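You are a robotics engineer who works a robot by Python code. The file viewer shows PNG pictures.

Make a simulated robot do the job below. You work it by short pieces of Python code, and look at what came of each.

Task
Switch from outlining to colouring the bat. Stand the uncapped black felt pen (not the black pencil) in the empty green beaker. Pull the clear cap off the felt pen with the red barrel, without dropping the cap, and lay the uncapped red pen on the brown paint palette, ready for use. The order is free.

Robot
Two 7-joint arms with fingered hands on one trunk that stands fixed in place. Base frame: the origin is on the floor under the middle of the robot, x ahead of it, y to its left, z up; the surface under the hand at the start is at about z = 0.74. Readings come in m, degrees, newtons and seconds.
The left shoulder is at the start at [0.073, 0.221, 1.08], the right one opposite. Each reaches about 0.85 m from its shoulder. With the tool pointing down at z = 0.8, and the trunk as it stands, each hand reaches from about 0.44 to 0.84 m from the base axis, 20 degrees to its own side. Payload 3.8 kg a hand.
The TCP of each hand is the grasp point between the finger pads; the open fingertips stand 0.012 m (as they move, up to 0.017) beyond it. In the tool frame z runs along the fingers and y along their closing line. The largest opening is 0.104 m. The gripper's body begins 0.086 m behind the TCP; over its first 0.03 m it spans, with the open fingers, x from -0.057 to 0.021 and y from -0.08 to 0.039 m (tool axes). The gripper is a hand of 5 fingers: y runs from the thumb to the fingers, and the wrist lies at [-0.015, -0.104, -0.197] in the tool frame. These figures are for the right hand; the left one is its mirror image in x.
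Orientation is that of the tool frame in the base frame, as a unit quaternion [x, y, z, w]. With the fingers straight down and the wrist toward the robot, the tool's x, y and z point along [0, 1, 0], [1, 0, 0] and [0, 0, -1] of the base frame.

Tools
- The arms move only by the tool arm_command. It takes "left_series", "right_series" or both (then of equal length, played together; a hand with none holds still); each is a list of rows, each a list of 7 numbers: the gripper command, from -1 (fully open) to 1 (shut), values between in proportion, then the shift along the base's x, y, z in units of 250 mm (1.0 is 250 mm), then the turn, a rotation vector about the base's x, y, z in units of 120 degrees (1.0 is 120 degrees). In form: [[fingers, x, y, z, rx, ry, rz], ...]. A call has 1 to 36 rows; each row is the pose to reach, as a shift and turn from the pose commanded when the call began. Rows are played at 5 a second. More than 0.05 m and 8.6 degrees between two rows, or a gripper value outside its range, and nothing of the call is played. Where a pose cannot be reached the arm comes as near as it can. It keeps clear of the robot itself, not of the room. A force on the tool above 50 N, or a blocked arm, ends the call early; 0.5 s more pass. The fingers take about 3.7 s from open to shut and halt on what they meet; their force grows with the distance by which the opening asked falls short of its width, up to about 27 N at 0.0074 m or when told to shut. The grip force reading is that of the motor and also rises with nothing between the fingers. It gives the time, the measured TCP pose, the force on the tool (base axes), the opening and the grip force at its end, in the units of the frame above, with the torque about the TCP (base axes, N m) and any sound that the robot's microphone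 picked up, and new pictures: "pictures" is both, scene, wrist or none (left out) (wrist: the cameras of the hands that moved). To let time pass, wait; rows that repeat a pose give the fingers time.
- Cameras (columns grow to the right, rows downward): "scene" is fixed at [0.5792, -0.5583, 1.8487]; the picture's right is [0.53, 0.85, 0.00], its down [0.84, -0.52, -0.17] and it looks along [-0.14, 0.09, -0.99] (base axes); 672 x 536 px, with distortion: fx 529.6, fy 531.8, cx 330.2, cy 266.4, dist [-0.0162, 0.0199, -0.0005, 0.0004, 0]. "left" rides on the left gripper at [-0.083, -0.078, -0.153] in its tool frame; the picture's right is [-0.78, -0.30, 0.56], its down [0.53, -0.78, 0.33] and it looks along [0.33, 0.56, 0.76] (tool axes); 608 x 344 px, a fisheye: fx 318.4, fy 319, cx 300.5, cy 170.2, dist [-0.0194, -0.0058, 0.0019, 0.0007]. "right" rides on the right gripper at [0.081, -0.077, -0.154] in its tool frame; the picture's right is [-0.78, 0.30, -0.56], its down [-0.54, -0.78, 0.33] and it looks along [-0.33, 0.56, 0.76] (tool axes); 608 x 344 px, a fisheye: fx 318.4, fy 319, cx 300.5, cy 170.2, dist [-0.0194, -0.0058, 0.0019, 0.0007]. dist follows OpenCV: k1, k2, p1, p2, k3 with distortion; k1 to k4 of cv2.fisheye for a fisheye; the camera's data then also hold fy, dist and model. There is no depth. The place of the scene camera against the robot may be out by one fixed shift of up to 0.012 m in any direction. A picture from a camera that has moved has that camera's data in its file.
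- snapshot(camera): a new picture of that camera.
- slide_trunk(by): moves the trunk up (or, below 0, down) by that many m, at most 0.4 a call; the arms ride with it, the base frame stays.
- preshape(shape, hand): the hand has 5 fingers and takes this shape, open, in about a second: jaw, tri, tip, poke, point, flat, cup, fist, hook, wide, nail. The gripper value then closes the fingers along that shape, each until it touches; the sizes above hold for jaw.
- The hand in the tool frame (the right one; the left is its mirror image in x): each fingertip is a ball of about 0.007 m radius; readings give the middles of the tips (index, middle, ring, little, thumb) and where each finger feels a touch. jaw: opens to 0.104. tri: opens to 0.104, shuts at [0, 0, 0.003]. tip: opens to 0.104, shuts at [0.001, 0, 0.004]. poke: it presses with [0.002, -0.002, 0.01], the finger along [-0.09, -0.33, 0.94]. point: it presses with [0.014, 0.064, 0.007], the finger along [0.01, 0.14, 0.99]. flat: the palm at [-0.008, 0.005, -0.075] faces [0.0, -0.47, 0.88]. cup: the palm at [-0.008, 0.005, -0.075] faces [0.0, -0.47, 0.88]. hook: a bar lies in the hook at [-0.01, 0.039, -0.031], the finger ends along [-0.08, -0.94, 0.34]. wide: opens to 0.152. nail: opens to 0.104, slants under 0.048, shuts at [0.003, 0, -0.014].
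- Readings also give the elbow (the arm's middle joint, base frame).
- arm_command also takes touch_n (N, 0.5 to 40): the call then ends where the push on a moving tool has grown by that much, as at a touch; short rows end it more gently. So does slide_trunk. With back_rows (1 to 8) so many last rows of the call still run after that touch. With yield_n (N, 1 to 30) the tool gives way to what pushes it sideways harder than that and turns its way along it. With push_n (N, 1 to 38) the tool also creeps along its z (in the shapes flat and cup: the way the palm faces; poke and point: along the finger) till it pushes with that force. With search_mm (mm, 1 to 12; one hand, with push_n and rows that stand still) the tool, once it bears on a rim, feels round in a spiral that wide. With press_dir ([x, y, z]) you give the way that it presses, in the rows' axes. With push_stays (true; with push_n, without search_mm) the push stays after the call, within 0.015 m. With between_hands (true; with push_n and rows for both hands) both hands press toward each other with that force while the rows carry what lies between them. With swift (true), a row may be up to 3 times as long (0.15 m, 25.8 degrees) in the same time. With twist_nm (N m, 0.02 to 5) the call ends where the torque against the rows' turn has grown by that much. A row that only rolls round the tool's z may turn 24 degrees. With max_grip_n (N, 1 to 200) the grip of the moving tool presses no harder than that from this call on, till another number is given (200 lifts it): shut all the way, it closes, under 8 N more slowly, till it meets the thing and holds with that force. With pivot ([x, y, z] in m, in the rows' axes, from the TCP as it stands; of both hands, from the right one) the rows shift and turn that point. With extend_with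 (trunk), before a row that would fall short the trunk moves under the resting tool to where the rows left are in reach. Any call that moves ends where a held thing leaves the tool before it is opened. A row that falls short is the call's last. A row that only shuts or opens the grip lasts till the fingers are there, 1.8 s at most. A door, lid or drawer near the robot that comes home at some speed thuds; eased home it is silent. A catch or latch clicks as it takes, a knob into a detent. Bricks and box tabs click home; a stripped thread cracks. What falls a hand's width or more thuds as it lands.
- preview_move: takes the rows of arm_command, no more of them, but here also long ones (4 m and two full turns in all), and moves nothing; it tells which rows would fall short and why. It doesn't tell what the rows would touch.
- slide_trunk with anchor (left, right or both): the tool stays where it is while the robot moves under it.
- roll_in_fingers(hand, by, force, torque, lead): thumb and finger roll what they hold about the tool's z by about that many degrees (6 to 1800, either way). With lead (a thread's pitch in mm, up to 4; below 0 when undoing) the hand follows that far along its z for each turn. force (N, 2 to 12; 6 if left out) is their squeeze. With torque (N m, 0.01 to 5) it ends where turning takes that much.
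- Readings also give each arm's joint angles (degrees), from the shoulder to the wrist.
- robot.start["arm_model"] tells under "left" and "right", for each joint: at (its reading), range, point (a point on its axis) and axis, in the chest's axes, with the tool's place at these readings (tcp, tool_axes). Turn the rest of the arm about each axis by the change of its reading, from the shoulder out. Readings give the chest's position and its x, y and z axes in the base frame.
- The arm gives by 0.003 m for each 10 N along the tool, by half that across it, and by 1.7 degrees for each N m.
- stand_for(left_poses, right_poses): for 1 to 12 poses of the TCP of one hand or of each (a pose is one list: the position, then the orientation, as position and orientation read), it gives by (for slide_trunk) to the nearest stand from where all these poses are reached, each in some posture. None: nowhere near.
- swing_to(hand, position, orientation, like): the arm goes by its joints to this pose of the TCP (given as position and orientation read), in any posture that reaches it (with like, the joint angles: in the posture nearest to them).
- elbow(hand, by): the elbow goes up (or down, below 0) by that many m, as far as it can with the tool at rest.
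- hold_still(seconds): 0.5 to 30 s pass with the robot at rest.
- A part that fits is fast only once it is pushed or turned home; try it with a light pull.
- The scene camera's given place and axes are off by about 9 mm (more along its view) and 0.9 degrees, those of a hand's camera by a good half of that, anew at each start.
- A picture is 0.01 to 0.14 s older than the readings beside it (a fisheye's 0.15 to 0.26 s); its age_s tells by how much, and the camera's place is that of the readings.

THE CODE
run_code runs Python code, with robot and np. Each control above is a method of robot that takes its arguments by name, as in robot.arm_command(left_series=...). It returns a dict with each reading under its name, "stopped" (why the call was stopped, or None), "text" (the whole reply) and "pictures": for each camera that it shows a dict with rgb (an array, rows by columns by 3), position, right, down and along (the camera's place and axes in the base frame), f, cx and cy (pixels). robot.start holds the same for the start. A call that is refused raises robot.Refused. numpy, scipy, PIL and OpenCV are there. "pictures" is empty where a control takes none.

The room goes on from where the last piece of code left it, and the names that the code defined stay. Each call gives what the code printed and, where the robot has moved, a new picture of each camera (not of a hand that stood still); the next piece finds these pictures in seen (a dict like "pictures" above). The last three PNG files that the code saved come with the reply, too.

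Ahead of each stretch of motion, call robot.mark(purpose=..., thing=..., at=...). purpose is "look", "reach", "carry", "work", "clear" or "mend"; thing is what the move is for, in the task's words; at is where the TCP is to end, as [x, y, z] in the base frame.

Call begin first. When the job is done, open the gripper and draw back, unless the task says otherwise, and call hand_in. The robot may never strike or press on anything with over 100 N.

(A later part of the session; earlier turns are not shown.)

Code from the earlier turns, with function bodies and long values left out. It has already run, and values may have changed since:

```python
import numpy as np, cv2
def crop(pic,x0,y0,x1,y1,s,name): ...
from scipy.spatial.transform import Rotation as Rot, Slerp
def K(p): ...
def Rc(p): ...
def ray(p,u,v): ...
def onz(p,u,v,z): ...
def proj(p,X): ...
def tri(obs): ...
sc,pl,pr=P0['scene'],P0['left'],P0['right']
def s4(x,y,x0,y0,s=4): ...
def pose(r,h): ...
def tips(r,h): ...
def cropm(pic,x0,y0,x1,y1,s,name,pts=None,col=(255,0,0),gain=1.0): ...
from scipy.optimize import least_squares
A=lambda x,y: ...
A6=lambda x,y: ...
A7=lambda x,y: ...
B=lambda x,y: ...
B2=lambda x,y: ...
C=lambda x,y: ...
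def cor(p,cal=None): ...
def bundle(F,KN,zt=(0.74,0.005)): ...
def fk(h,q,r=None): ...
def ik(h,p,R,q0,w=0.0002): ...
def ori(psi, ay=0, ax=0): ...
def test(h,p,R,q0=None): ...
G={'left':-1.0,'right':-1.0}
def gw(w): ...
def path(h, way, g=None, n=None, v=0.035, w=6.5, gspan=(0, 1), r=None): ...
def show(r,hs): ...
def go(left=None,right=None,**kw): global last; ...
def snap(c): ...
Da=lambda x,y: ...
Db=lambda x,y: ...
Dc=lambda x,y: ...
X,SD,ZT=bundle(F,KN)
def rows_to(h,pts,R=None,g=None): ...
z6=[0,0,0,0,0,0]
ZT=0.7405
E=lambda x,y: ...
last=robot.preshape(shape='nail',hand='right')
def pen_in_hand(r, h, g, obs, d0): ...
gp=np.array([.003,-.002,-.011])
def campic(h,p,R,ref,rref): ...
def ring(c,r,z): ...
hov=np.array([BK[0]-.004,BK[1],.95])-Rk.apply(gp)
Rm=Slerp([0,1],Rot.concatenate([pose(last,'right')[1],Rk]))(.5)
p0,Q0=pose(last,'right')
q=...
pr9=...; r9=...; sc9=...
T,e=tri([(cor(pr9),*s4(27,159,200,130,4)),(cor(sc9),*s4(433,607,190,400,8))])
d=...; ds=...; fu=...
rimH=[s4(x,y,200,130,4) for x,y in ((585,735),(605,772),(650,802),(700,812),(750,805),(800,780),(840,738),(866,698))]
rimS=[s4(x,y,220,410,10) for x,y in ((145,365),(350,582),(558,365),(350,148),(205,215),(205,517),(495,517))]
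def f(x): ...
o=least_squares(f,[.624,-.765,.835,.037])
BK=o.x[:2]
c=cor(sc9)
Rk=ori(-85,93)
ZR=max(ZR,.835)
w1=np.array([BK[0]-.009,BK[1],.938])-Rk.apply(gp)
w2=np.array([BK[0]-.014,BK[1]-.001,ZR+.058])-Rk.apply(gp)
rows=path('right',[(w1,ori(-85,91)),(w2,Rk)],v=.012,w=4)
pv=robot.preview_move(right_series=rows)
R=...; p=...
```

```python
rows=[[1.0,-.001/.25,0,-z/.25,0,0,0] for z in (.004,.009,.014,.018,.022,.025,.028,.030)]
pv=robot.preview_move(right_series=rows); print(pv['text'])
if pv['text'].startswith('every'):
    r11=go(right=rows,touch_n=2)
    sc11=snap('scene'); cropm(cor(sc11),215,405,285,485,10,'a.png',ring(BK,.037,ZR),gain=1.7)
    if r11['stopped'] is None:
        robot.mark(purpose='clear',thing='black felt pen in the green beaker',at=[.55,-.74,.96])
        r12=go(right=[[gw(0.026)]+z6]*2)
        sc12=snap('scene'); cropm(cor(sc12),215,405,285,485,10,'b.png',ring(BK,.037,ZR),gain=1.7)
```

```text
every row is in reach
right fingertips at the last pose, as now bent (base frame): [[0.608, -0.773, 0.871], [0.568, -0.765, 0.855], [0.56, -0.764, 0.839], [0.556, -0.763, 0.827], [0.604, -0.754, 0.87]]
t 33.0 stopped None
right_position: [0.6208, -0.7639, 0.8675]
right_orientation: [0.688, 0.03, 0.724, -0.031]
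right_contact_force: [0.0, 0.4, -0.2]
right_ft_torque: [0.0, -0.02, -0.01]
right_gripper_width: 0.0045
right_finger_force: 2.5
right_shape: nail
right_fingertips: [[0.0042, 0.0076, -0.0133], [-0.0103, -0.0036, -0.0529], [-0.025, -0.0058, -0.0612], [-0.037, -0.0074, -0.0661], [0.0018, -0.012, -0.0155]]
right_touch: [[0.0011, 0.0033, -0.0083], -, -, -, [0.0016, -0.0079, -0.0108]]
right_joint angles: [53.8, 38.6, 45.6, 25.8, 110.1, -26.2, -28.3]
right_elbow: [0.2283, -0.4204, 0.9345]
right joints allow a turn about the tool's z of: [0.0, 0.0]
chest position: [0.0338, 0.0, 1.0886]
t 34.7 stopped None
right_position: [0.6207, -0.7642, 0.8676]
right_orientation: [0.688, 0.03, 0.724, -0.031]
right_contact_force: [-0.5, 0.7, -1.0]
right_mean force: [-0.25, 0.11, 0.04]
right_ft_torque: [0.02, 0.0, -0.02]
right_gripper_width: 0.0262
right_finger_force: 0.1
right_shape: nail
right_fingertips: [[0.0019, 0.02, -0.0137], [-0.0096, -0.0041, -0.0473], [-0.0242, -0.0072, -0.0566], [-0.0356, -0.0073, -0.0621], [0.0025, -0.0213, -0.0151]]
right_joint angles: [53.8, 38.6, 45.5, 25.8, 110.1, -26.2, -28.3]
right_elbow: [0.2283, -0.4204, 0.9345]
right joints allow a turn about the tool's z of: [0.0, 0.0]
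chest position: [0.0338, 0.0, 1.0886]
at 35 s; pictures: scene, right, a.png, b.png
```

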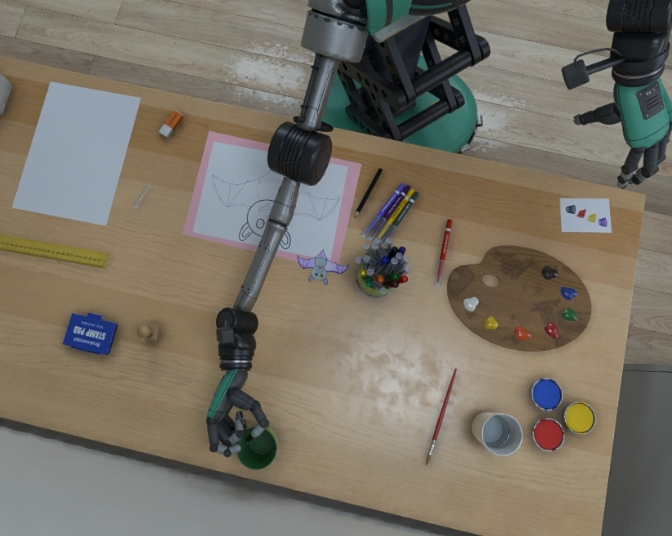

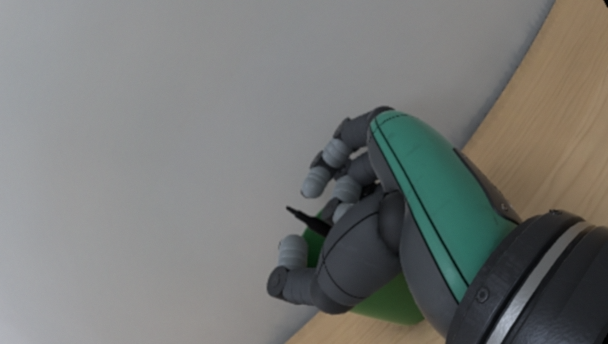

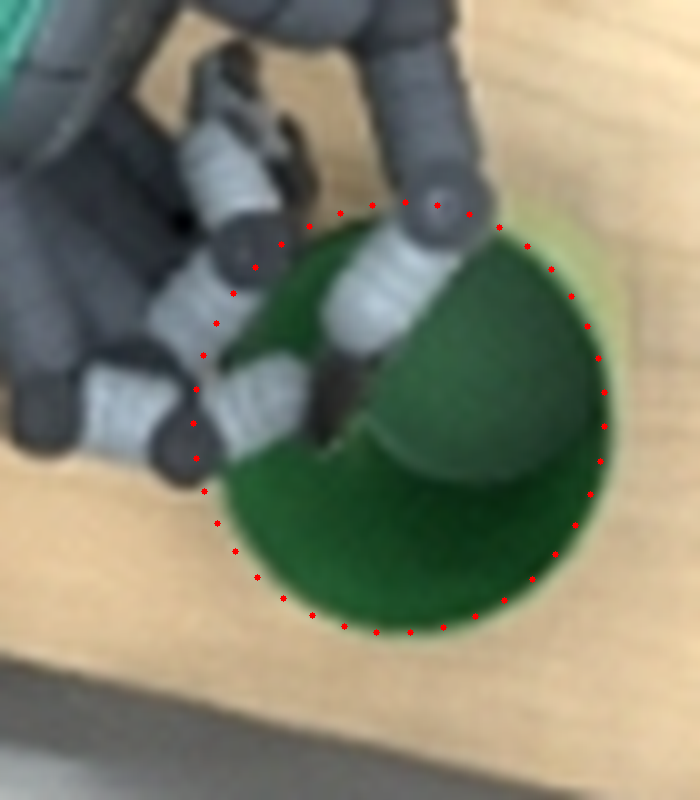

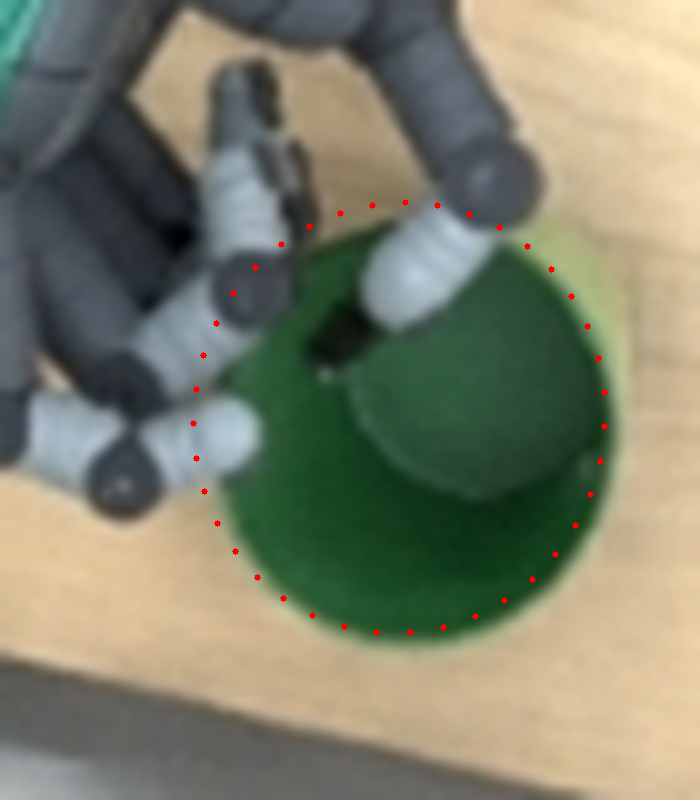

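```python
c=cor(sc)
tops=np.array([onz(c,*s4(x,y,340,150),.89) for x,y in ((195,362),(148,366),(145,383),(105,386),(248,400),(218,400),(237,422),(265,438),(267,477),(255,517),(73,437),(173,562),(92,492))])
POT=onz(c,*s4(140,515,340,150),ZT); print(POT,'\n',tops[:,:2].T)
obs=np.vstack([tops]+[tops*k+(1-k)*np.array([POT[0],POT[1],.78]) for k in (.85,.7)]+[ring(POT,.039,z) for z in (.78,.81,.845)])
def caps(a,b,r,n=6): return [list(np.array(a)+(np.array(b)-a)*t)+[r] for t in np.linspace(0,1,n)]
def hand(shape):
    s=caps([-.015,-.052,-.128],[-.015,-.09,-.178],.038)+[[-.015,-.104,-.197,.048],[.085,-.083,-.163,.026]]+caps([.085,-.083,-.163],[0,-.075,-.16],.012)
    for x in (.011,-.005,-.025,-.045): s+=caps([x,.018,-.072],[x*.8-.003,-.04,-.118],.014)
    s+=caps([.006,-.035,-.10],[.005,-.038,-.055],.017)
    if shape=='nail':
        s+=caps([.005,-.038,-.055],[.003,-.034,-.02],.011)+caps([.003,-.034,-.02],[.003,-.013,-.015],.008)+caps([.014,.02,-.07],[.008,.043,-.033],.01)+caps([.008,.043,-.033],[.005,.025,-.015],.008)+caps([.005,.025,-.015],[.004,.008,-.013],.007)
        fs=((-.009,0),(-.026,-.008),(-.043,-.015))
    else:
        s+=caps([.005,-.038,-.055],[.002,-.032,-.02],.011)+caps([.002,-.032,-.02],[0,-.022,.003],.008)
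        for x0,x1 in ((.014,.007),(-.005,-.01)): s+=caps([x0,.02,-.07],[(x0+x1)/2,.044,-.03],.01)+caps([(x0+x1)/2,.044,-.03],[x1,.022,.004],.008)
        fs=((-.026,-.008),(-.043,-.015))
    for x,dz in fs: s+=caps([x,.02,-.07],[x,.03,-.03+dz],.009)+caps([x,.03,-.03+dz],[x,0,-.034+dz],.007)
    return np.array(s)
def world(h,shape,p,R,q=None):
    s=hand(shape); P=s[:,:3]*([-1,1,1] if h=='left' else 1); o=np.c_[p+R.apply(P),s[:,3]]
    if q is not None:
        pts=fk(h,q)[2]; o=np.vstack([o,caps(pts[3],pts[5],.032,14),[list(pts[3])+[.06]]])
    return o
def clear(a,b):
    if b.shape[1]==3: b=np.c_[b,np.full(len(b),.005)]
    D=np.linalg.norm(a[:,None,:3]-b[None,:,:3],axis=2)-a[:,None,3]-b[None,:,3]; i,j=np.unravel_index(D.argmin(),D.shape); return round(float(D.min()),4),int(i),int(j)
rb,rc=X['rbutt'].copy(),X['rcap1'].copy(); rb[2]=rc[2]=ZT+.005; e=(rc-rb)/np.linalg.norm(rc-rb); psiR=np.degrees(np.arctan2(e[1],e[0]))+90; print(psiR)
for s_ in (.07,.08):
  for a in (0,5,10,15):
    R=ori(psiR,-a); p=rb+e*s_-R.apply(gp); q,er,_=ik('right',p,R,[17,45,10,115,56,-80,-27])
    print(s_,a,np.round(q),fk('right',q)[2][3],clear(world('right','nail',p,R,q),obs))
for psi in (0,-15):
  eh=np.array([np.cos(np.radians(psi-90)),np.sin(np.radians(psi-90)),0]); H=np.array([.515,-.14,.84])
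  for axl in (45,55):
    for a in (-10,0,8):
      RR=ori(psi,a); pR=H-RR.apply(gp); RL=ori(psi,0,axl); pL=H-eh*.05
      qR,e1,_=ik('right',pR,RR,[17,45,10,115,56,-80,-27]); qL,e2,_=ik('left',pL,RL,[50,10,-50,90,46,-70,40])
      print(psi,axl,a,np.round(qR),np.round(qL),round(e1+e2,4),clear(world('right','nail',pR,RR,qR),world('left','tri',pL,RL,qL)))
print(ori(0,0,55).as_matrix())
```

```text
[ 0.4746 -0.4005  0.7405] 
 [[ 0.4416  0.4318  0.4377  0.4292  0.4691  0.4618  0.4749  0.4878  0.5031  0.5155  0.4413  0.5129  0.467 ]
 [-0.3633 -0.3825 -0.3879 -0.4041 -0.3525 -0.3641 -0.3623 -0.3556 -0.3647 -0.3792 -0.429  -0.4216 -0.4353]]
45.549930228238885
0.07 0 [ 19.  35.  -3. 108.  57. -77. -31.] [ 0.1302 -0.3886  0.8462] (-0.0044, 4, 4)
0.07 5 [ 17.  36.  -4. 111.  53. -75. -31.] [ 0.1217 -0.3916  0.8464] (0.0073, 6, 0)
0.07 10 [ 15.  37.  -5. 114.  48. -72. -30.] [ 0.1132 -0.3938  0.8464] (0.0179, 6, 0)
0.07 15 [ 13.  37.  -5. 117.  43. -69. -30.] [ 0.1049 -0.3951  0.8461] (0.0296, 6, 0)
0.08 0 [ 21.  35.  -3. 106.  58. -78. -32.] [ 0.1358 -0.3885  0.8475] (-0.0121, 4, 4)
0.08 5 [ 19.  36.  -4. 109.  54. -75. -32.] [ 0.127  -0.3917  0.8476] (-0.0009, 4, 4)
0.08 10 [ 17.  37.  -4. 112.  49. -72. -31.] [ 0.1183 -0.3941  0.8476] (0.0109, 6, 0)
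0.08 15 [ 15.  37.  -5. 115.  44. -69. -31.] [ 0.1098 -0.3957  0.8472] (0.0215, 6, 0)
0 45 -10 [  35.   15.  -26.  121.   -0. -105.   23.] [  81.  -11.  -51.   49.   50. -110.   48.] 0.0 (-0.0047, 15, 43)
0 45 0 [  32.   16.  -19.  123.    8. -100.   25.] [  81.  -11.  -51.   49.   50. -110.   48.] 0.0 (0.0071, 14, 43)
0 45 8 [ 29.  16. -14. 123.  15. -97.  26.] [  81.  -11.  -51.   49.   50. -110.   48.] 0.0 (0.0155, 14, 43)
0 55 -10 [  35.   15.  -26.  121.   -0. -105.   23.] [  90.  -21.  -47.   20.   52. -108.   37.] 0.0001 (-0.004, 14, 43)
0 55 0 [  32.   16.  -19.  123.    8. -100.   25.] [  90.  -21.  -47.   20.   52. -108.   37.] 0.0001 (0.0062, 14, 43)
0 55 8 [ 29.  16. -14. 123.  15. -97.  26.] [  90.  -21.  -47.   20.   52. -108.   37.] 0.0001 (0.0147, 14, 43)
-15 45 -10 [  37.   12.  -28.  118.  -10. -112.   33.] [  87.  -18.  -52.   33.   50. -106.   28.] 0.0 (-0.0047, 15, 43)
-15 45 0 [  33.   12.  -22.  122.   -4. -106.   36.] [  87.  -18.  -52.   33.   50. -106.   28.] 0.0 (0.0071, 14, 43)
-15 45 8 [  29.   11.  -17.  124.    1. -101.   37.] [  87.  -18.  -52.   33.   50. -106.   28.] 0.0 (0.0155, 14, 43)
-15 55 -10 [  37.   12.  -28.  118.  -10. -112.   33.] [  98.  -23.  -84.   13.   88. -101.   22.] 0.0113 (-0.004, 14, 43)
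-15 55 0 [  33.   12.  -22.  122.   -4. -106.   36.] [  98.  -23.  -84.   13.   88. -101.   22.] 0.0113 (0.0062, 14, 43)
-15 55 8 [  29.   11.  -17.  124.    1. -101.   37.] [  98.  -23.  -84.   13.   88. -101.   22.] 0.0113 (0.0147, 14, 43)
[[ 0.      0.5736 -0.8192]
 [ 1.      0.      0.    ]
 [ 0.     -0.8192 -0.5736]]
at 35 s; pictures: none, as the robot has not moved
```

```python
for psi in (0,-15):
  eh=np.array([np.cos(np.radians(psi-90)),np.sin(np.radians(psi-90)),0]); H=np.array([.53,-.14,.84])
  for axl in (-45,-60,-75):
    for a in (-10,0,8):
      RR=ori(psi,a); pR=H-RR.apply(gp); RL=ori(psi,0,axl); pL=H-eh*.048
      qR,e1,_=ik('right',pR,RR,[17,45,10,115,56,-80,-27]); qL,e2,_=ik('left',pL,RL,[50,10,-50,90,46,-70,40])
      print(psi,axl,a,np.round(qR),np.round(qL),round(e1+e2,4),clear(world('right','nail',pR,RR,qR),world('left','tri',pL,RL,qL)),fk('left',qL)[2][3])
def rowposes(h,rows,r=None):
    p0,Q0=pose(r or last,h); return [(p0+np.array(r_[1:4])*.25,Rot.from_rotvec(np.radians(np.array(r_[4:])*120))*Q0) for r_ in rows]
def check(h,shape,rows,step=2):
    q=last[h+'_joint angles']
    for i,(p,R) in enumerate(rowposes(h,rows)):
        q,e_,_=ik(h,p,R,q); W=world(h,shape,p,R,q)
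        if i%step==0 or i==len(rows)-1: print(i,p,np.round(q),round(e_,4),'el',fk(h,q)[2][3],'pot',clear(W,obs)[0],'minz',round((W[:,2]-W[:,3]).min(),3))
Rr=ori(psiR,-12); Gr=rb+e*.076; tcpR=Gr-Rr.apply([0.003,-0.0015,-0.011])
p0,Q0=pose(last,'right'); sl=Slerp([0,1],Rot.concatenate([Q0,Rr]))
wayR=[(p0+[-.035,.003,.012],Q0),([.52,-.66,.96],sl(.2)),([.49,-.43,.99],sl(.6)),([.495,-.25,.93],sl(.92)),([tcpR[0],tcpR[1],.785],Rr)]
rows=path('right',wayR,v=.038,w=6.8); print(len(rows),robot.preview_move(right_series=rows)['text']); check('right','nail',rows)
```

```text
0 -45 -10 [  37.   15.  -25.  118.    0. -103.   22.] [ 53.  10. -78. 106. -38. -87.  78.] 0.0 (-0.0078, 40, 14) [0.267  0.2455 0.8616]
0 -45 0 [ 34.  15. -19. 120.   9. -99.  24.] [ 53.  10. -78. 106. -38. -87.  78.] 0.0 (0.0038, 41, 14) [0.267  0.2455 0.8616]
0 -45 8 [ 31.  15. -14. 120.  15. -96.  25.] [ 53.  10. -78. 106. -38. -87.  78.] 0.0 (0.0121, 118, 7) [0.267  0.2455 0.8616]
0 -60 -10 [  37.   15.  -25.  118.    0. -103.   22.] [ 56.  11. -89. 100. -53. -88.  90.] 0.0 (-0.0032, 41, 58) [0.2749 0.25   0.8695]
0 -60 0 [ 34.  15. -19. 120.   9. -99.  24.] [ 56.  11. -89. 100. -53. -88.  90.] 0.0 (0.006, 42, 57) [0.2749 0.25   0.8695]
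0 -60 8 [ 31.  15. -14. 120.  15. -96.  25.] [ 56.  11. -89. 100. -53. -88.  90.] 0.0 (0.0131, 43, 57) [0.2749 0.25   0.8695]
0 -75 -10 [  37.   15.  -25.  118.    0. -103.   22.] [  63.    9. -101.   90.  -62.  -96.  103.] 0.0 (-0.0014, 42, 59) [0.2929 0.2371 0.887 ]
0 -75 0 [ 34.  15. -19. 120.   9. -99.  24.] [  63.    9. -101.   90.  -62.  -96.  103.] 0.0 (0.0071, 43, 59) [0.2929 0.2371 0.887 ]
0 -75 8 [ 31.  15. -14. 120.  15. -96.  25.] [  63.    9. -101.   90.  -62.  -96.  103.] 0.0 (0.0133, 43, 59) [0.2929 0.2371 0.887 ]
-15 -45 -10 [  39.   11.  -28.  115.   -9. -110.   33.] [ 43.  17. -66. 111. -36. -62.  67.] 0.0 (-0.0078, 40, 14) [0.2286 0.2784 0.8382]
-15 -45 0 [  35.   11.  -22.  118.   -3. -105.   35.] [ 43.  17. -66. 111. -36. -62.  67.] 0.0 (0.0038, 41, 14) [0.2286 0.2784 0.8382]
-15 -45 8 [  31.   11.  -17.  121.    1. -100.   36.] [ 43.  17. -66. 111. -36. -62.  67.] 0.0 (0.0124, 41, 14) [0.2286 0.2784 0.8382]
-15 -60 -10 [  39.   11.  -28.  115.   -9. -110.   33.] [ 50.  21. -79. 105. -56. -64.  91.] 0.0 (-0.0032, 41, 58) [0.248  0.2971 0.8575]
-15 -60 0 [  35.   11.  -22.  118.   -3. -105.   35.] [ 50.  21. -79. 105. -56. -64.  91.] 0.0 (0.006, 42, 57) [0.248  0.2971 0.8575]
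-15 -60 8 [  31.   11.  -17.  121.    1. -100.   36.] [ 50.  21. -79. 105. -56. -64.  91.] 0.0 (0.0131, 43, 57) [0.248  0.2971 0.8575]
-15 -75 -10 [  39.   11.  -28.  115.   -9. -110.   33.] [ 62.  19. -98.  95. -68. -78. 111.] 0.0 (-0.0014, 42, 59) [0.2874 0.2867 0.8912]
-15 -75 0 [  35.   11.  -22.  118.   -3. -105.   35.] [ 62.  19. -98.  95. -68. -78. 111.] 0.0 (0.0071, 43, 59) [0.2874 0.2867 0.8912]
-15 -75 8 [  31.   11.  -17.  121.    1. -100.   36.] [ 62.  19. -98.  95. -68. -78. 111.] 0.0 (0.0133, 43, 59) [0.2874 0.2867 0.8912]
33 every row is in reach
right fingertips at the last pose, as now bent (base frame): [[0.521, -0.237, 0.798], [0.507, -0.257, 0.833], [0.515, -0.269, 0.844], [0.521, -0.276, 0.853], [0.492, -0.266, 0.799]]
0 [ 0.6178 -0.7642  0.8684] [ 53.  38.  45.  27. 110. -26. -27.] 0.0 el [ 0.2278 -0.4189  0.9288] pot 0.1309 minz 0.795
2 [ 0.5953 -0.7627  0.8752] [ 42.  37.  42.  42. 107. -22. -12.] 0.0 el [ 0.1991 -0.412   0.8966] pot 0.1495 minz 0.802
4 [ 0.5678 -0.7524  0.8939] [ 30.  38.  41.  54. 105. -23.  -3.] 0.0 el [ 0.1589 -0.417   0.8794] pot 0.1811 minz 0.819
6 [ 0.5385 -0.712   0.9315] [ 15.  40.  43.  71. 102. -25.   6.] 0.0 el [ 0.1023 -0.424   0.8702] pot 0.2121 minz 0.81
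8 [ 0.5198 -0.6592  0.9602] [  5.  40.  47.  84. 100. -30.   7.] 0.0 el [ 0.0642 -0.4263  0.8706] pot 0.1962 minz 0.811
10 [ 0.5093 -0.6116  0.971 ] [ -0.  40.  50.  92. 100. -36.   2.] 0.0 el [ 0.0454 -0.4274  0.8732] pot 0.1595 minz 0.813
12 [ 0.5006 -0.562   0.9797] [ -4.  41.  51. 100.  99. -42.  -2.] 0.0 el [ 0.0303 -0.4315  0.88  ] pot 0.1257 minz 0.82
14 [ 0.4943 -0.5114  0.9859] [ -8.  44.  52. 107.  97. -46.  -4.] 0.0 el [ 0.0206 -0.4392  0.8908] pot 0.0987 minz 0.831
16 [ 0.4907 -0.4609  0.9894] [-11.  47.  52. 113.  95. -50.  -5.] 0.0 el [ 0.0179 -0.4512  0.9065] pot 0.0839 minz 0.847
18 [ 0.4901 -0.4099  0.9892] [-12.  53.  50. 118.  92. -53.  -5.] 0.0 el [ 0.0238 -0.4675  0.9285] pot 0.0834 minz 0.869
20 [ 0.4908 -0.3474  0.9804] [-13.  61.  45. 125.  88. -54.  -1.] 0.0 el [ 0.0381 -0.4864  0.9597] pot 0.0777 minz 0.9
22 [ 0.4922 -0.2881  0.9631] [-13.  74.  38. 129.  84. -51.   4.] 0.0 el [ 0.0663 -0.5065  1.0126] pot 0.0794 minz 0.953
24 [ 0.4942 -0.2528  0.9392] [-15.  90.  34. 128.  85. -46.   5.] 0.0 el [ 0.1023 -0.5129  1.0837] pot 0.0869 minz 0.941
26 [ 0.4982 -0.2501  0.899 ] [-20.  98.  31. 126.  84. -41.   2.] 0.0 el [ 0.1254 -0.5075  1.1152] pot 0.0712 minz 0.904
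28 [ 0.505  -0.2515  0.84  ] [-29. 106.  29. 123.  79. -32.   4.] 0.0 el [ 0.1541 -0.4981  1.1321] pot 0.0596 minz 0.845
30 [ 0.5097 -0.2534  0.7989] [-37. 111.  29. 119.  74. -26.   7.] 0.0 el [ 0.179  -0.4884  1.1373] pot 0.0355 minz 0.804
32 [ 0.5113 -0.2543  0.785 ] [-39. 113.  29. 118.  72. -25.   8.] 0.0 el [ 0.1879 -0.4847  1.1373] pot 0.0304 minz 0.79
at 35 s; pictures: scene
```

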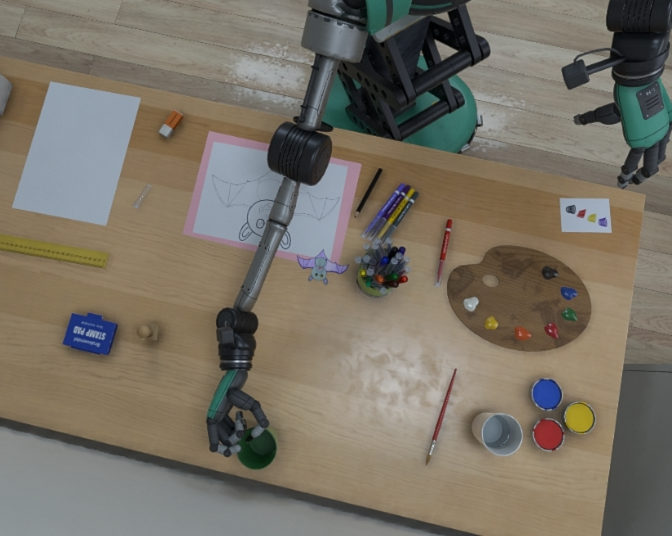

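```python
p0,Q0=pose(last,'right')
robot.mark(purpose='clear',thing='black felt pen in the green beaker',at=[.545,-.735,.915])
r13=go(right=path('right',[(p0+[-.035,.001,.010],Q0),([.545,-.735,.915],sl(.06))],v=.022,w=5))
sc13=snap('scene'); cropm(cor(sc13),215,405,295,495,8,'b.png',ring(BK,.037,ZR),gain=1.7)
```

```text
t 36.9 stopped None
right_position: [0.5441, -0.7365, 0.9155]
right_orientation: [0.702, 0.103, 0.705, -0.022]
right_contact_force: [-0.6, -1.5, 0.0]
right_ft_torque: [0.03, -0.02, 0.01]
right_gripper_width: 0.0262
right_finger_force: 0.0
right_shape: nail
right_fingertips: [[0.0019, 0.02, -0.0137], [-0.0096, -0.0041, -0.0473], [-0.0245, -0.0068, -0.0545], [-0.0356, -0.0073, -0.0621], [0.0025, -0.0213, -0.0151]]
right_joint angles: [18.5, 39.6, 41.2, 65.9, 103.9, -20.5, 7.3]
right_elbow: [0.1168, -0.4226, 0.8723]
right joints allow a turn about the tool's z of: [0.0, 0.0]
chest position: [0.0339, 0.0, 1.0882]
at 37 s; pictures: scene, right, b.png
```

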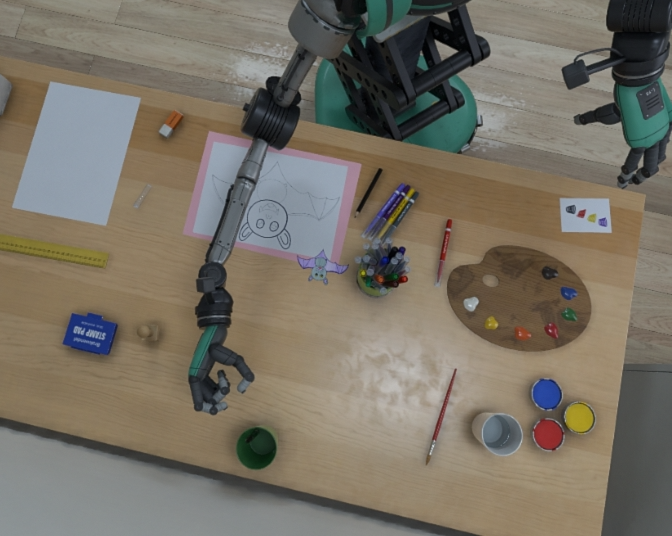

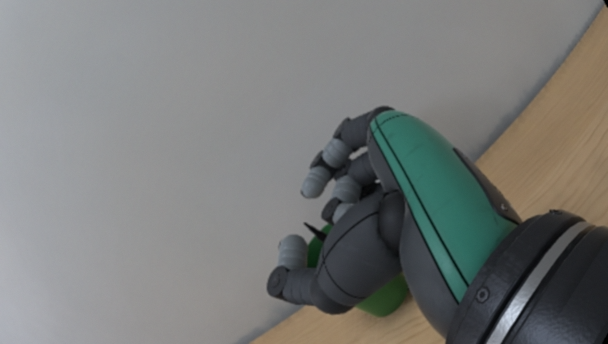

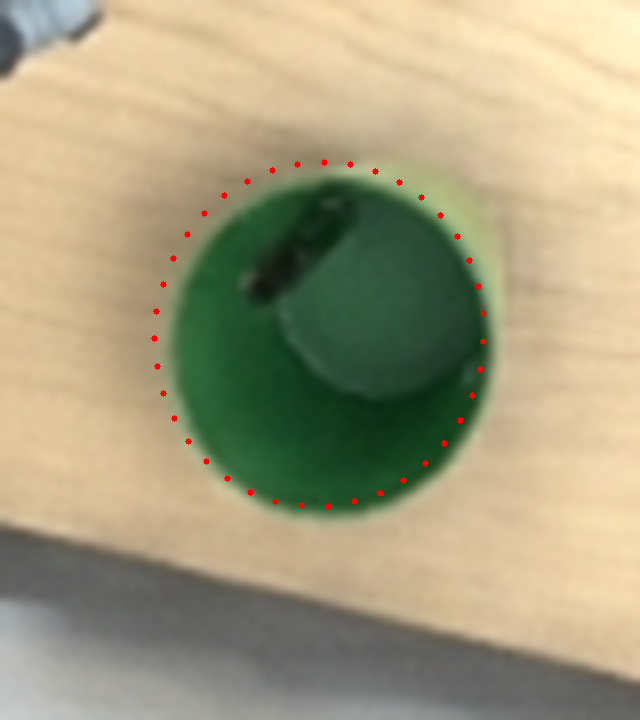

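```python
Rr=ori(psiR,-12); Gr=rb+e*.080; tcpR=Gr-Rr.apply([0.003,-0.0015,-0.011])
PSI=-15; eh=np.array([np.cos(np.radians(PSI-90)),np.sin(np.radians(PSI-90)),0]); H=np.array([.53,-.14,.84])
RL=ori(PSI,0,-65); pLw=H-eh*.11-RL.apply([0,0,.05])
robot.mark(purpose='reach',thing='felt pen with the red barrel',at=list(map(float,tcpR)))
last=robot.preshape(shape='tri',hand='left'); print(last['left_fingertips'])
p0,Q0=pose(last,'right'); sl=Slerp([0,1],Rot.concatenate([Q0,Rr]))
wayR=[([.51,-.60,.97],sl(.28)),([.49,-.43,.985],sl(.62)),([.495,-.255,.93],sl(.93)),([tcpR[0],tcpR[1],.785],Rr)]
rowsR=path('right',wayR,v=.038,w=6.8,g=gw(.021)); rowsL=path('left',[(pLw,RL)],n=len(rowsR),g=gw(.036))
pv=robot.preview_move(right_series=rowsR,left_series=rowsL); print(len(rowsR),pv['text']); check('right','nail',rowsR,3)
cl=[clear(world('right','nail',*a),world('left','tri',*b))[0] for a,b in zip(rowposes('right',rowsR),rowposes('left',rowsL))]; print(min(cl))
if pv['text'].startswith('every') and min(cl)>.04:
    r14=go(left=rowsL,right=rowsR)
    pr14,pl14,sc14=snap('right'),snap('left'),snap('scene')
    mk=np.vstack([tips(r14,'right')[[0,4]],tips(r14,'left'),rb,rc,Gr,X['rring'],X['rcap0'],X['hole']])
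    cropm(cor(pr14),130,60,450,320,4,'a.png',mk,gain=1.3); cropm(cor(pl14),220,60,608,344,3,'b.png',mk,gain=1.3); cropm(cor(sc14),330,120,570,320,5,'c.png',mk,gain=1.3)
```

```text
[[-0.0084, 0.058, 0.0031], [0.0089, 0.0586, 0.0044], [0.0254, -0.0075, -0.0531], [0.0361, -0.0091, -0.0571], [0.0, -0.0603, 0.0017]]
31 every row is in reach
left fingertips at the last pose, as now bent (base frame): [[0.54, -0.037, 0.912], [0.546, -0.021, 0.913], [0.473, 0.015, 0.877], [0.471, 0.027, 0.877], [0.493, -0.016, 0.806]]
right fingertips at the last pose, as now bent (base frame): [[0.525, -0.238, 0.798], [0.511, -0.258, 0.832], [0.519, -0.27, 0.843], [0.525, -0.277, 0.853], [0.496, -0.267, 0.799]]
0 [ 0.5436 -0.7349  0.9163] [ 18.  40.  41.  66. 104. -21.   7.] 0.0 el [ 0.1148 -0.4227  0.8706] pot 0.2048 minz 0.811
3 [ 0.5356 -0.7086  0.9303] [ 13.  40.  43.  73. 103. -24.   6.] 0.0 el [ 0.0949 -0.4237  0.8686] pot 0.2121 minz 0.809
6 [ 0.5203 -0.6515  0.9562] [  4.  41.  47.  84. 102. -32.   2.] 0.0 el [ 0.0626 -0.4275  0.8713] pot 0.1887 minz 0.811
9 [ 0.5075 -0.5852  0.9722] [ -2.  42.  50.  95. 101. -40.  -4.] 0.0 el [ 0.0394 -0.4337  0.8803] pot 0.1399 minz 0.82
12 [ 0.4969 -0.5191  0.9804] [ -7.  45.  51. 104. 100. -48.  -8.] 0.0 el [ 0.0256 -0.4449  0.8959] pot 0.1003 minz 0.836
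15 [ 0.4904 -0.4511  0.9847] [-11.  51.  51. 112.  97. -54. -10.] 0.0 el [ 0.0239 -0.4627  0.9206] pot 0.0799 minz 0.861
18 [ 0.4905 -0.3668  0.9789] [-13.  61.  46. 121.  91. -56.  -6.] 0.0 el [ 0.0392 -0.4872  0.9608] pot 0.0777 minz 0.901
21 [ 0.4929 -0.2761  0.9527] [-14.  82.  36. 128.  86. -50.   2.] 0.0 el [ 0.083  -0.5124  1.0466] pot 0.079 minz 0.952
24 [ 0.4982 -0.2551  0.903 ] [-20.  98.  32. 125.  86. -43.  -0.] 0.0 el [ 0.1244 -0.5078  1.1137] pot 0.0678 minz 0.908
27 [ 0.5097 -0.2562  0.8179] [-34. 108.  29. 120.  78. -29.   3.] 0.0 el [ 0.1668 -0.4935  1.1342] pot 0.0428 minz 0.823
30 [ 0.5141 -0.2571  0.785 ] [-40. 113.  30. 117.  73. -25.   6.] 0.0 el [ 0.1878 -0.485   1.1357] pot 0.0277 minz 0.79
0.1477
t 44.5 stopped None
left_position: [0.516, -0.0214, 0.859]
left_orientation: [0.669, 0.514, 0.328, 0.424]
left_contact_force: [-0.4, -0.5, 0.8]
left_ft_torque: [0.01, 0.02, -0.03]
left_gripper_width: 0.0352
left_finger_force: 0.0
left_shape: tri
left_fingertips: [[-0.0088, 0.0255, 0.0036], [0.0089, 0.0251, 0.0043], [0.0254, -0.0069, -0.0559], [0.0371, -0.0077, -0.0617], [-0.0005, -0.0256, 0.0022]]
left_joint angles: [77.7, 33.4, -109.7, 118.3, -50.2, -83.6, 108.8]
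left_elbow: [0.3018, 0.3597, 0.9658]
right_position: [0.5151, -0.2562, 0.7845]
right_orientation: [0.376, 0.921, -0.041, 0.096]
right_contact_force: [0.0, -0.2, 0.1]
right_ft_torque: [0.0, 0.02, 0.03]
right_gripper_width: 0.0221
right_finger_force: 0.0
right_shape: nail
right_fingertips: [[0.003, 0.0182, -0.0146], [-0.0078, -0.0038, -0.0469], [-0.0245, -0.0068, -0.0545], [-0.0366, -0.0077, -0.0625], [0.0026, -0.0192, -0.0156]]
right_joint angles: [-38.5, 114.4, 27.3, 117.0, 72.9, -23.2, 8.0]
right_elbow: [0.1902, -0.4818, 1.1425]
left joints allow a turn about the tool's z of: [130.0, -150.0]
right joints allow a turn about the tool's z of: [0.0, 0.0]
chest position: [0.0334, 0.0001, 1.0897]
at 45 s; pictures: scene, right, left, a.png, b.png, c.png
```

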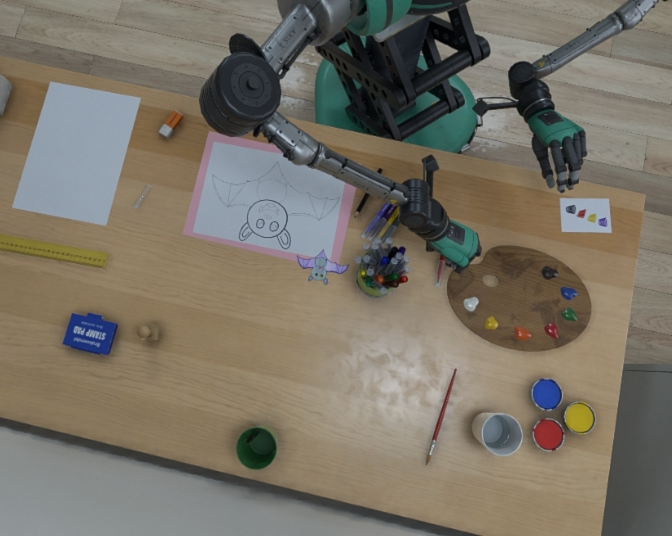

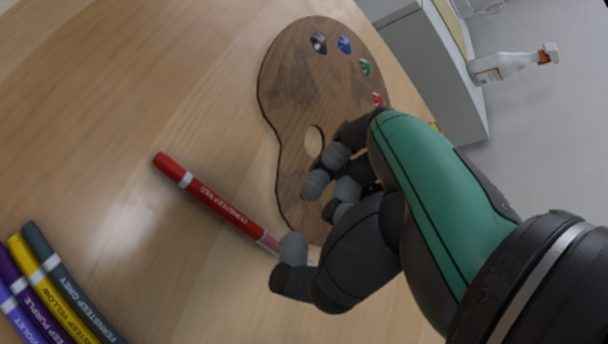

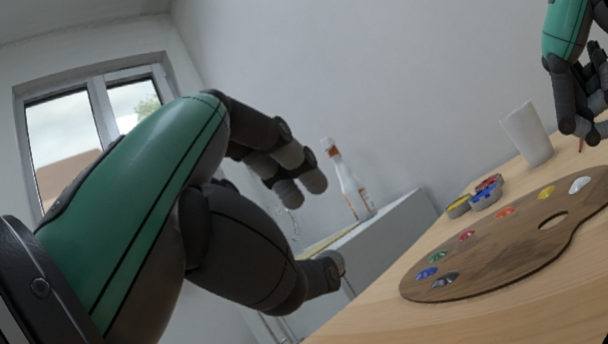

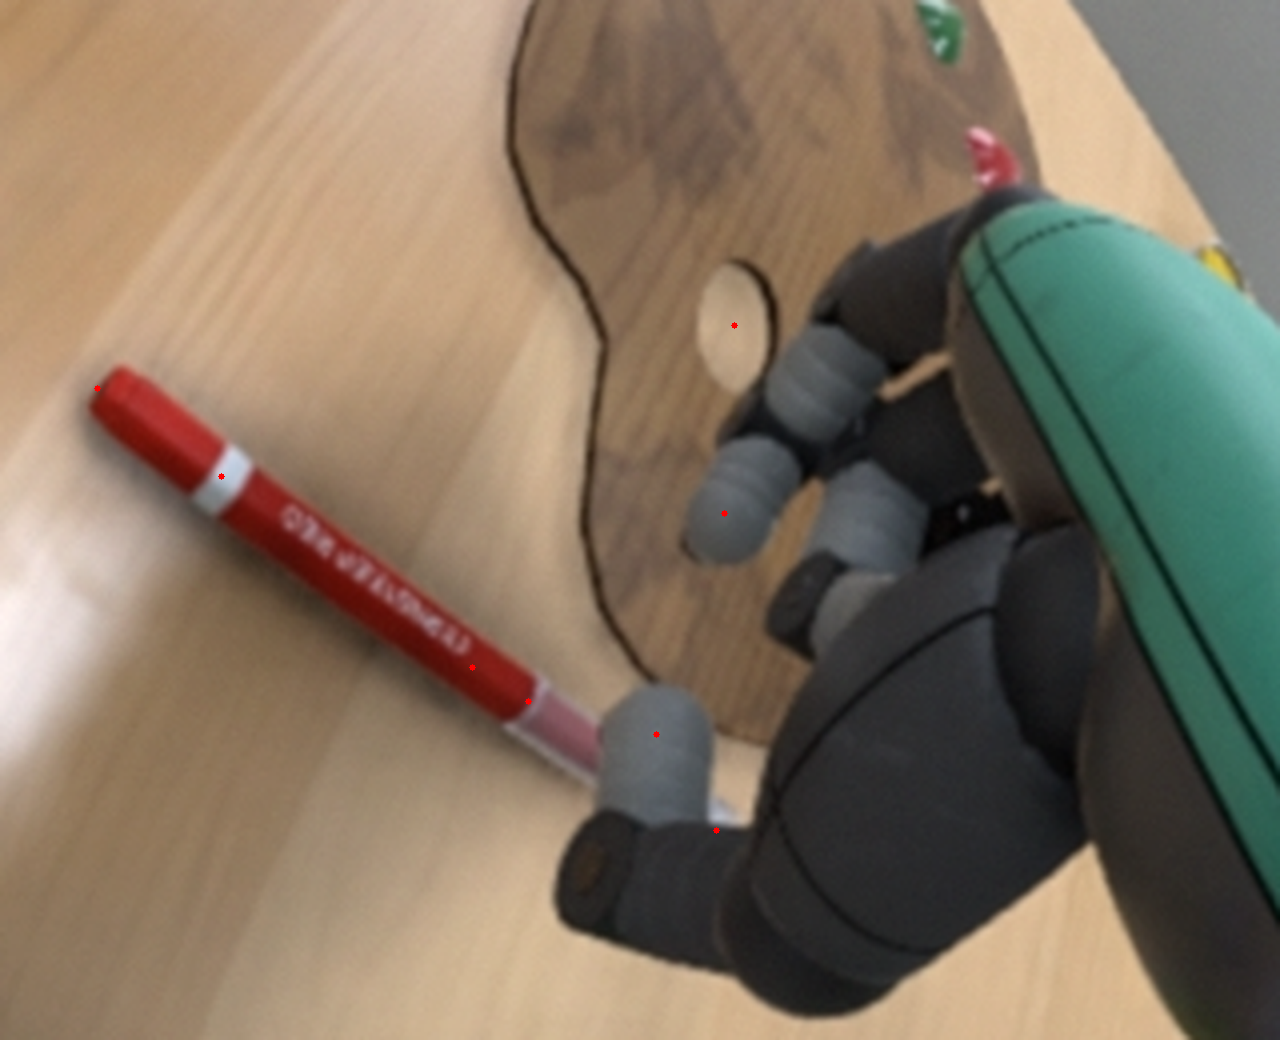

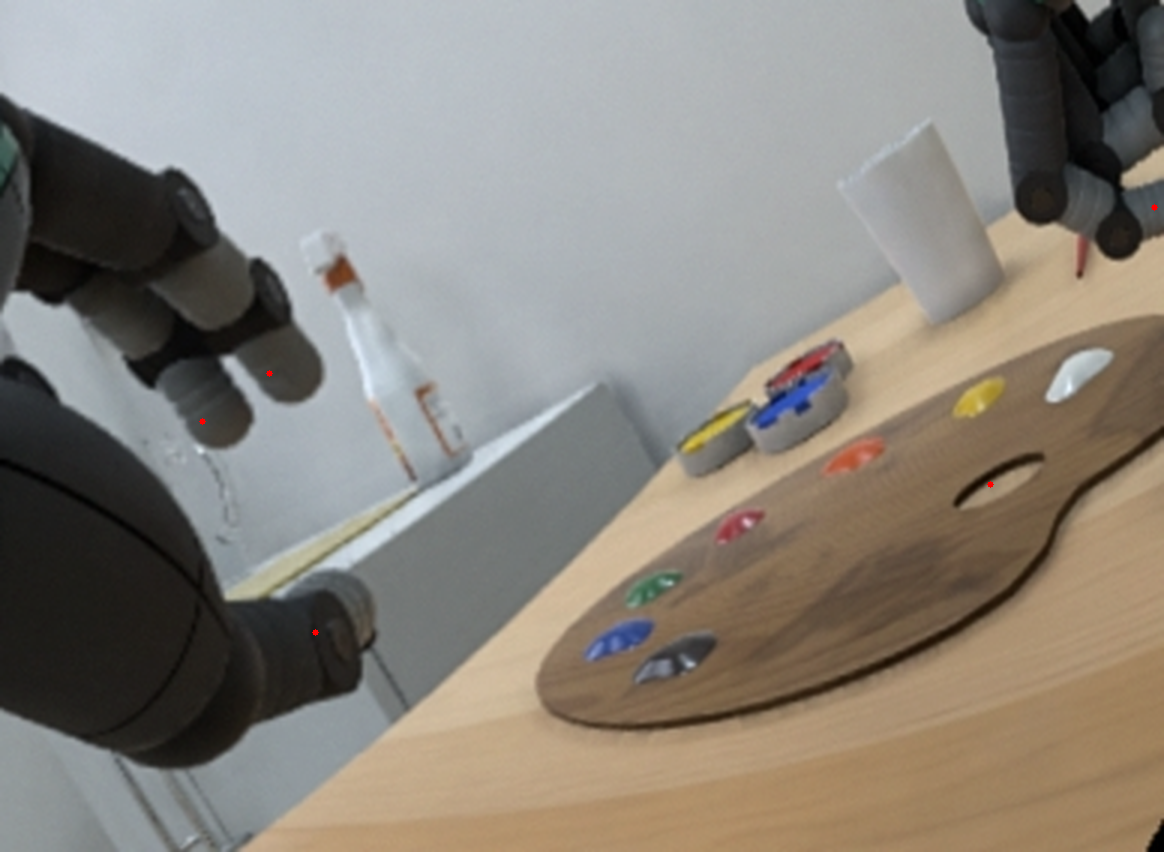

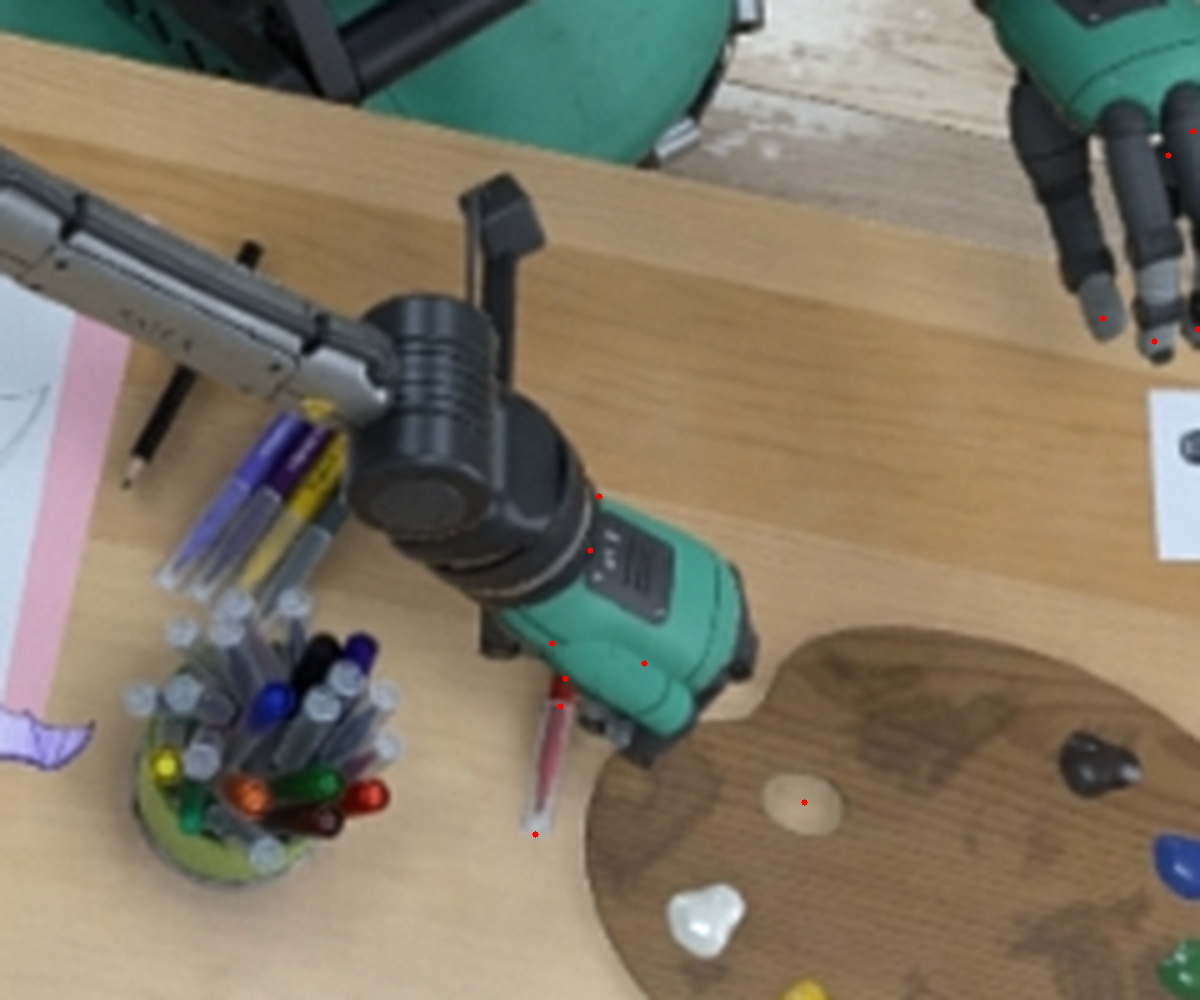

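```python
tm=tips(last,'right')[[0,4]].mean(0); print(tm,Gr)
RRh=ori(PSI,0); pRh=H-RRh.apply(gp)
pv=robot.preview_move(right_series=rows_to('right',[[tcpR[0],tcpR[1],.733],[tcpR[0],tcpR[1],.79]],Rr)+rows_to('right',[pRh,H+eh*.04,H+eh*.12,[.5,-.2,.75]],RRh)); print(pv['text'])
p0,Q0=pose(last,'right'); xy=(Gr-Rr.apply([.003,-.002,-.011]))[:2]; print(p0,xy)
zs=[.779,.774,.769,.764,.759,.754,.749,.745,.742,.740,.7385,.737,.736,.735,.734,.733,.732,.731]
r15=go(right=rows_to('right',[[xy[0],xy[1],z] for z in zs],Rr),touch_n=2.5); print(tips(r15,'right')[[0,4]])
pr15=snap('right'); cropm(cor(pr15),130,80,370,320,4,'b.png',tips(r15,'right')[[0,4]],gain=1.3)
if r15['stopped'] and r15['right_position'][2]<.738:
    r16=go(right=[[G['right']]+z6]+[[1.0]+z6]*3,push_n=3,press_dir=[0,0,-1],max_grip_n=5)
    pr16=snap('right'); cropm(cor(pr16),130,80,370,320,4,'a.png',tips(r16,'right')[[0,4]],gain=1.3); print(tips(r16,'right')[[0,4]])
```

```text
[ 0.5106 -0.2524  0.7987] [ 0.5093 -0.2545  0.7455]
every row is in reach
right fingertips at the last pose, as now bent (base frame): [[0.518, -0.201, 0.764], [0.493, -0.206, 0.797], [0.486, -0.222, 0.805], [0.482, -0.233, 0.812], [0.482, -0.193, 0.765]]
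[ 0.5151 -0.2562  0.7845] [ 0.5145 -0.2567]
t 48.6 stopped stopped in row 18 (right hand): the force on the tool changed by as much as was asked; the commanded pose now lies on the row's line, as far along as the tool got
right_position: [0.5138, -0.2554, 0.7342]
right_orientation: [0.376, 0.92, -0.04, 0.098]
right_contact_force: [0.7, -0.2, 2.7]
right_ft_torque: [0.07, 0.02, -0.01]
right_gripper_width: 0.0215
right_finger_force: 0.1
right_shape: nail
right_fingertips: [[0.0025, 0.0172, -0.014], [-0.0078, -0.0038, -0.0469], [-0.0245, -0.0068, -0.0545], [-0.0366, -0.0077, -0.0625], [0.0026, -0.0192, -0.0156]]
right_touch: [[0.0056, 0.0127, -0.0065], -, -, -, -]
right_joint angles: [-50.5, 116.4, 31.4, 113.3, 58.8, -18.6, 19.2]
right_elbow: [0.2104, -0.4762, 1.1249]
right joints allow a turn about the tool's z of: [120.0, 0.0]
chest position: [0.0331, 0.0002, 1.0897]
stopped in row 18 (right hand): the force on the tool changed by as much as was asked; the commanded pose now lies on the row's line, as far along as the tool got
[[ 0.522  -0.2393  0.7474]
 [ 0.4962 -0.265   0.7489]]
t 50.7 stopped None
right_position: [0.5137, -0.2552, 0.734]
right_orientation: [0.376, 0.921, -0.04, 0.097]
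right_contact_force: [-0.1, 0.0, 3.1]
right_mean force: [0.46, -0.09, 2.73]
right_ft_torque: [0.07, -0.03, -0.04]
right_gripper_width: 0.0066
right_finger_force: 5.1
right_shape: nail
right_fingertips: [[0.004, 0.008, -0.0138], [-0.0076, -0.0043, -0.0559], [-0.0247, -0.0069, -0.062], [-0.0356, -0.007, -0.0677], [0.0019, -0.013, -0.015]]
right_touch: [[0.0046, 0.0071, -0.0108], -, -, -, [0.0025, -0.007, -0.0125]]
right_joint angles: [-50.6, 116.4, 31.4, 113.3, 58.8, -18.6, 19.3]
right_elbow: [0.2104, -0.4762, 1.1249]
right joints allow a turn about the tool's z of: [120.0, 0.0]
chest position: [0.033, 0.0003, 1.0898]
[[ 0.5145 -0.2447  0.7467]
 [ 0.501  -0.261   0.7483]]
at 51 s; pictures: scene, right, b.png, a.png
```

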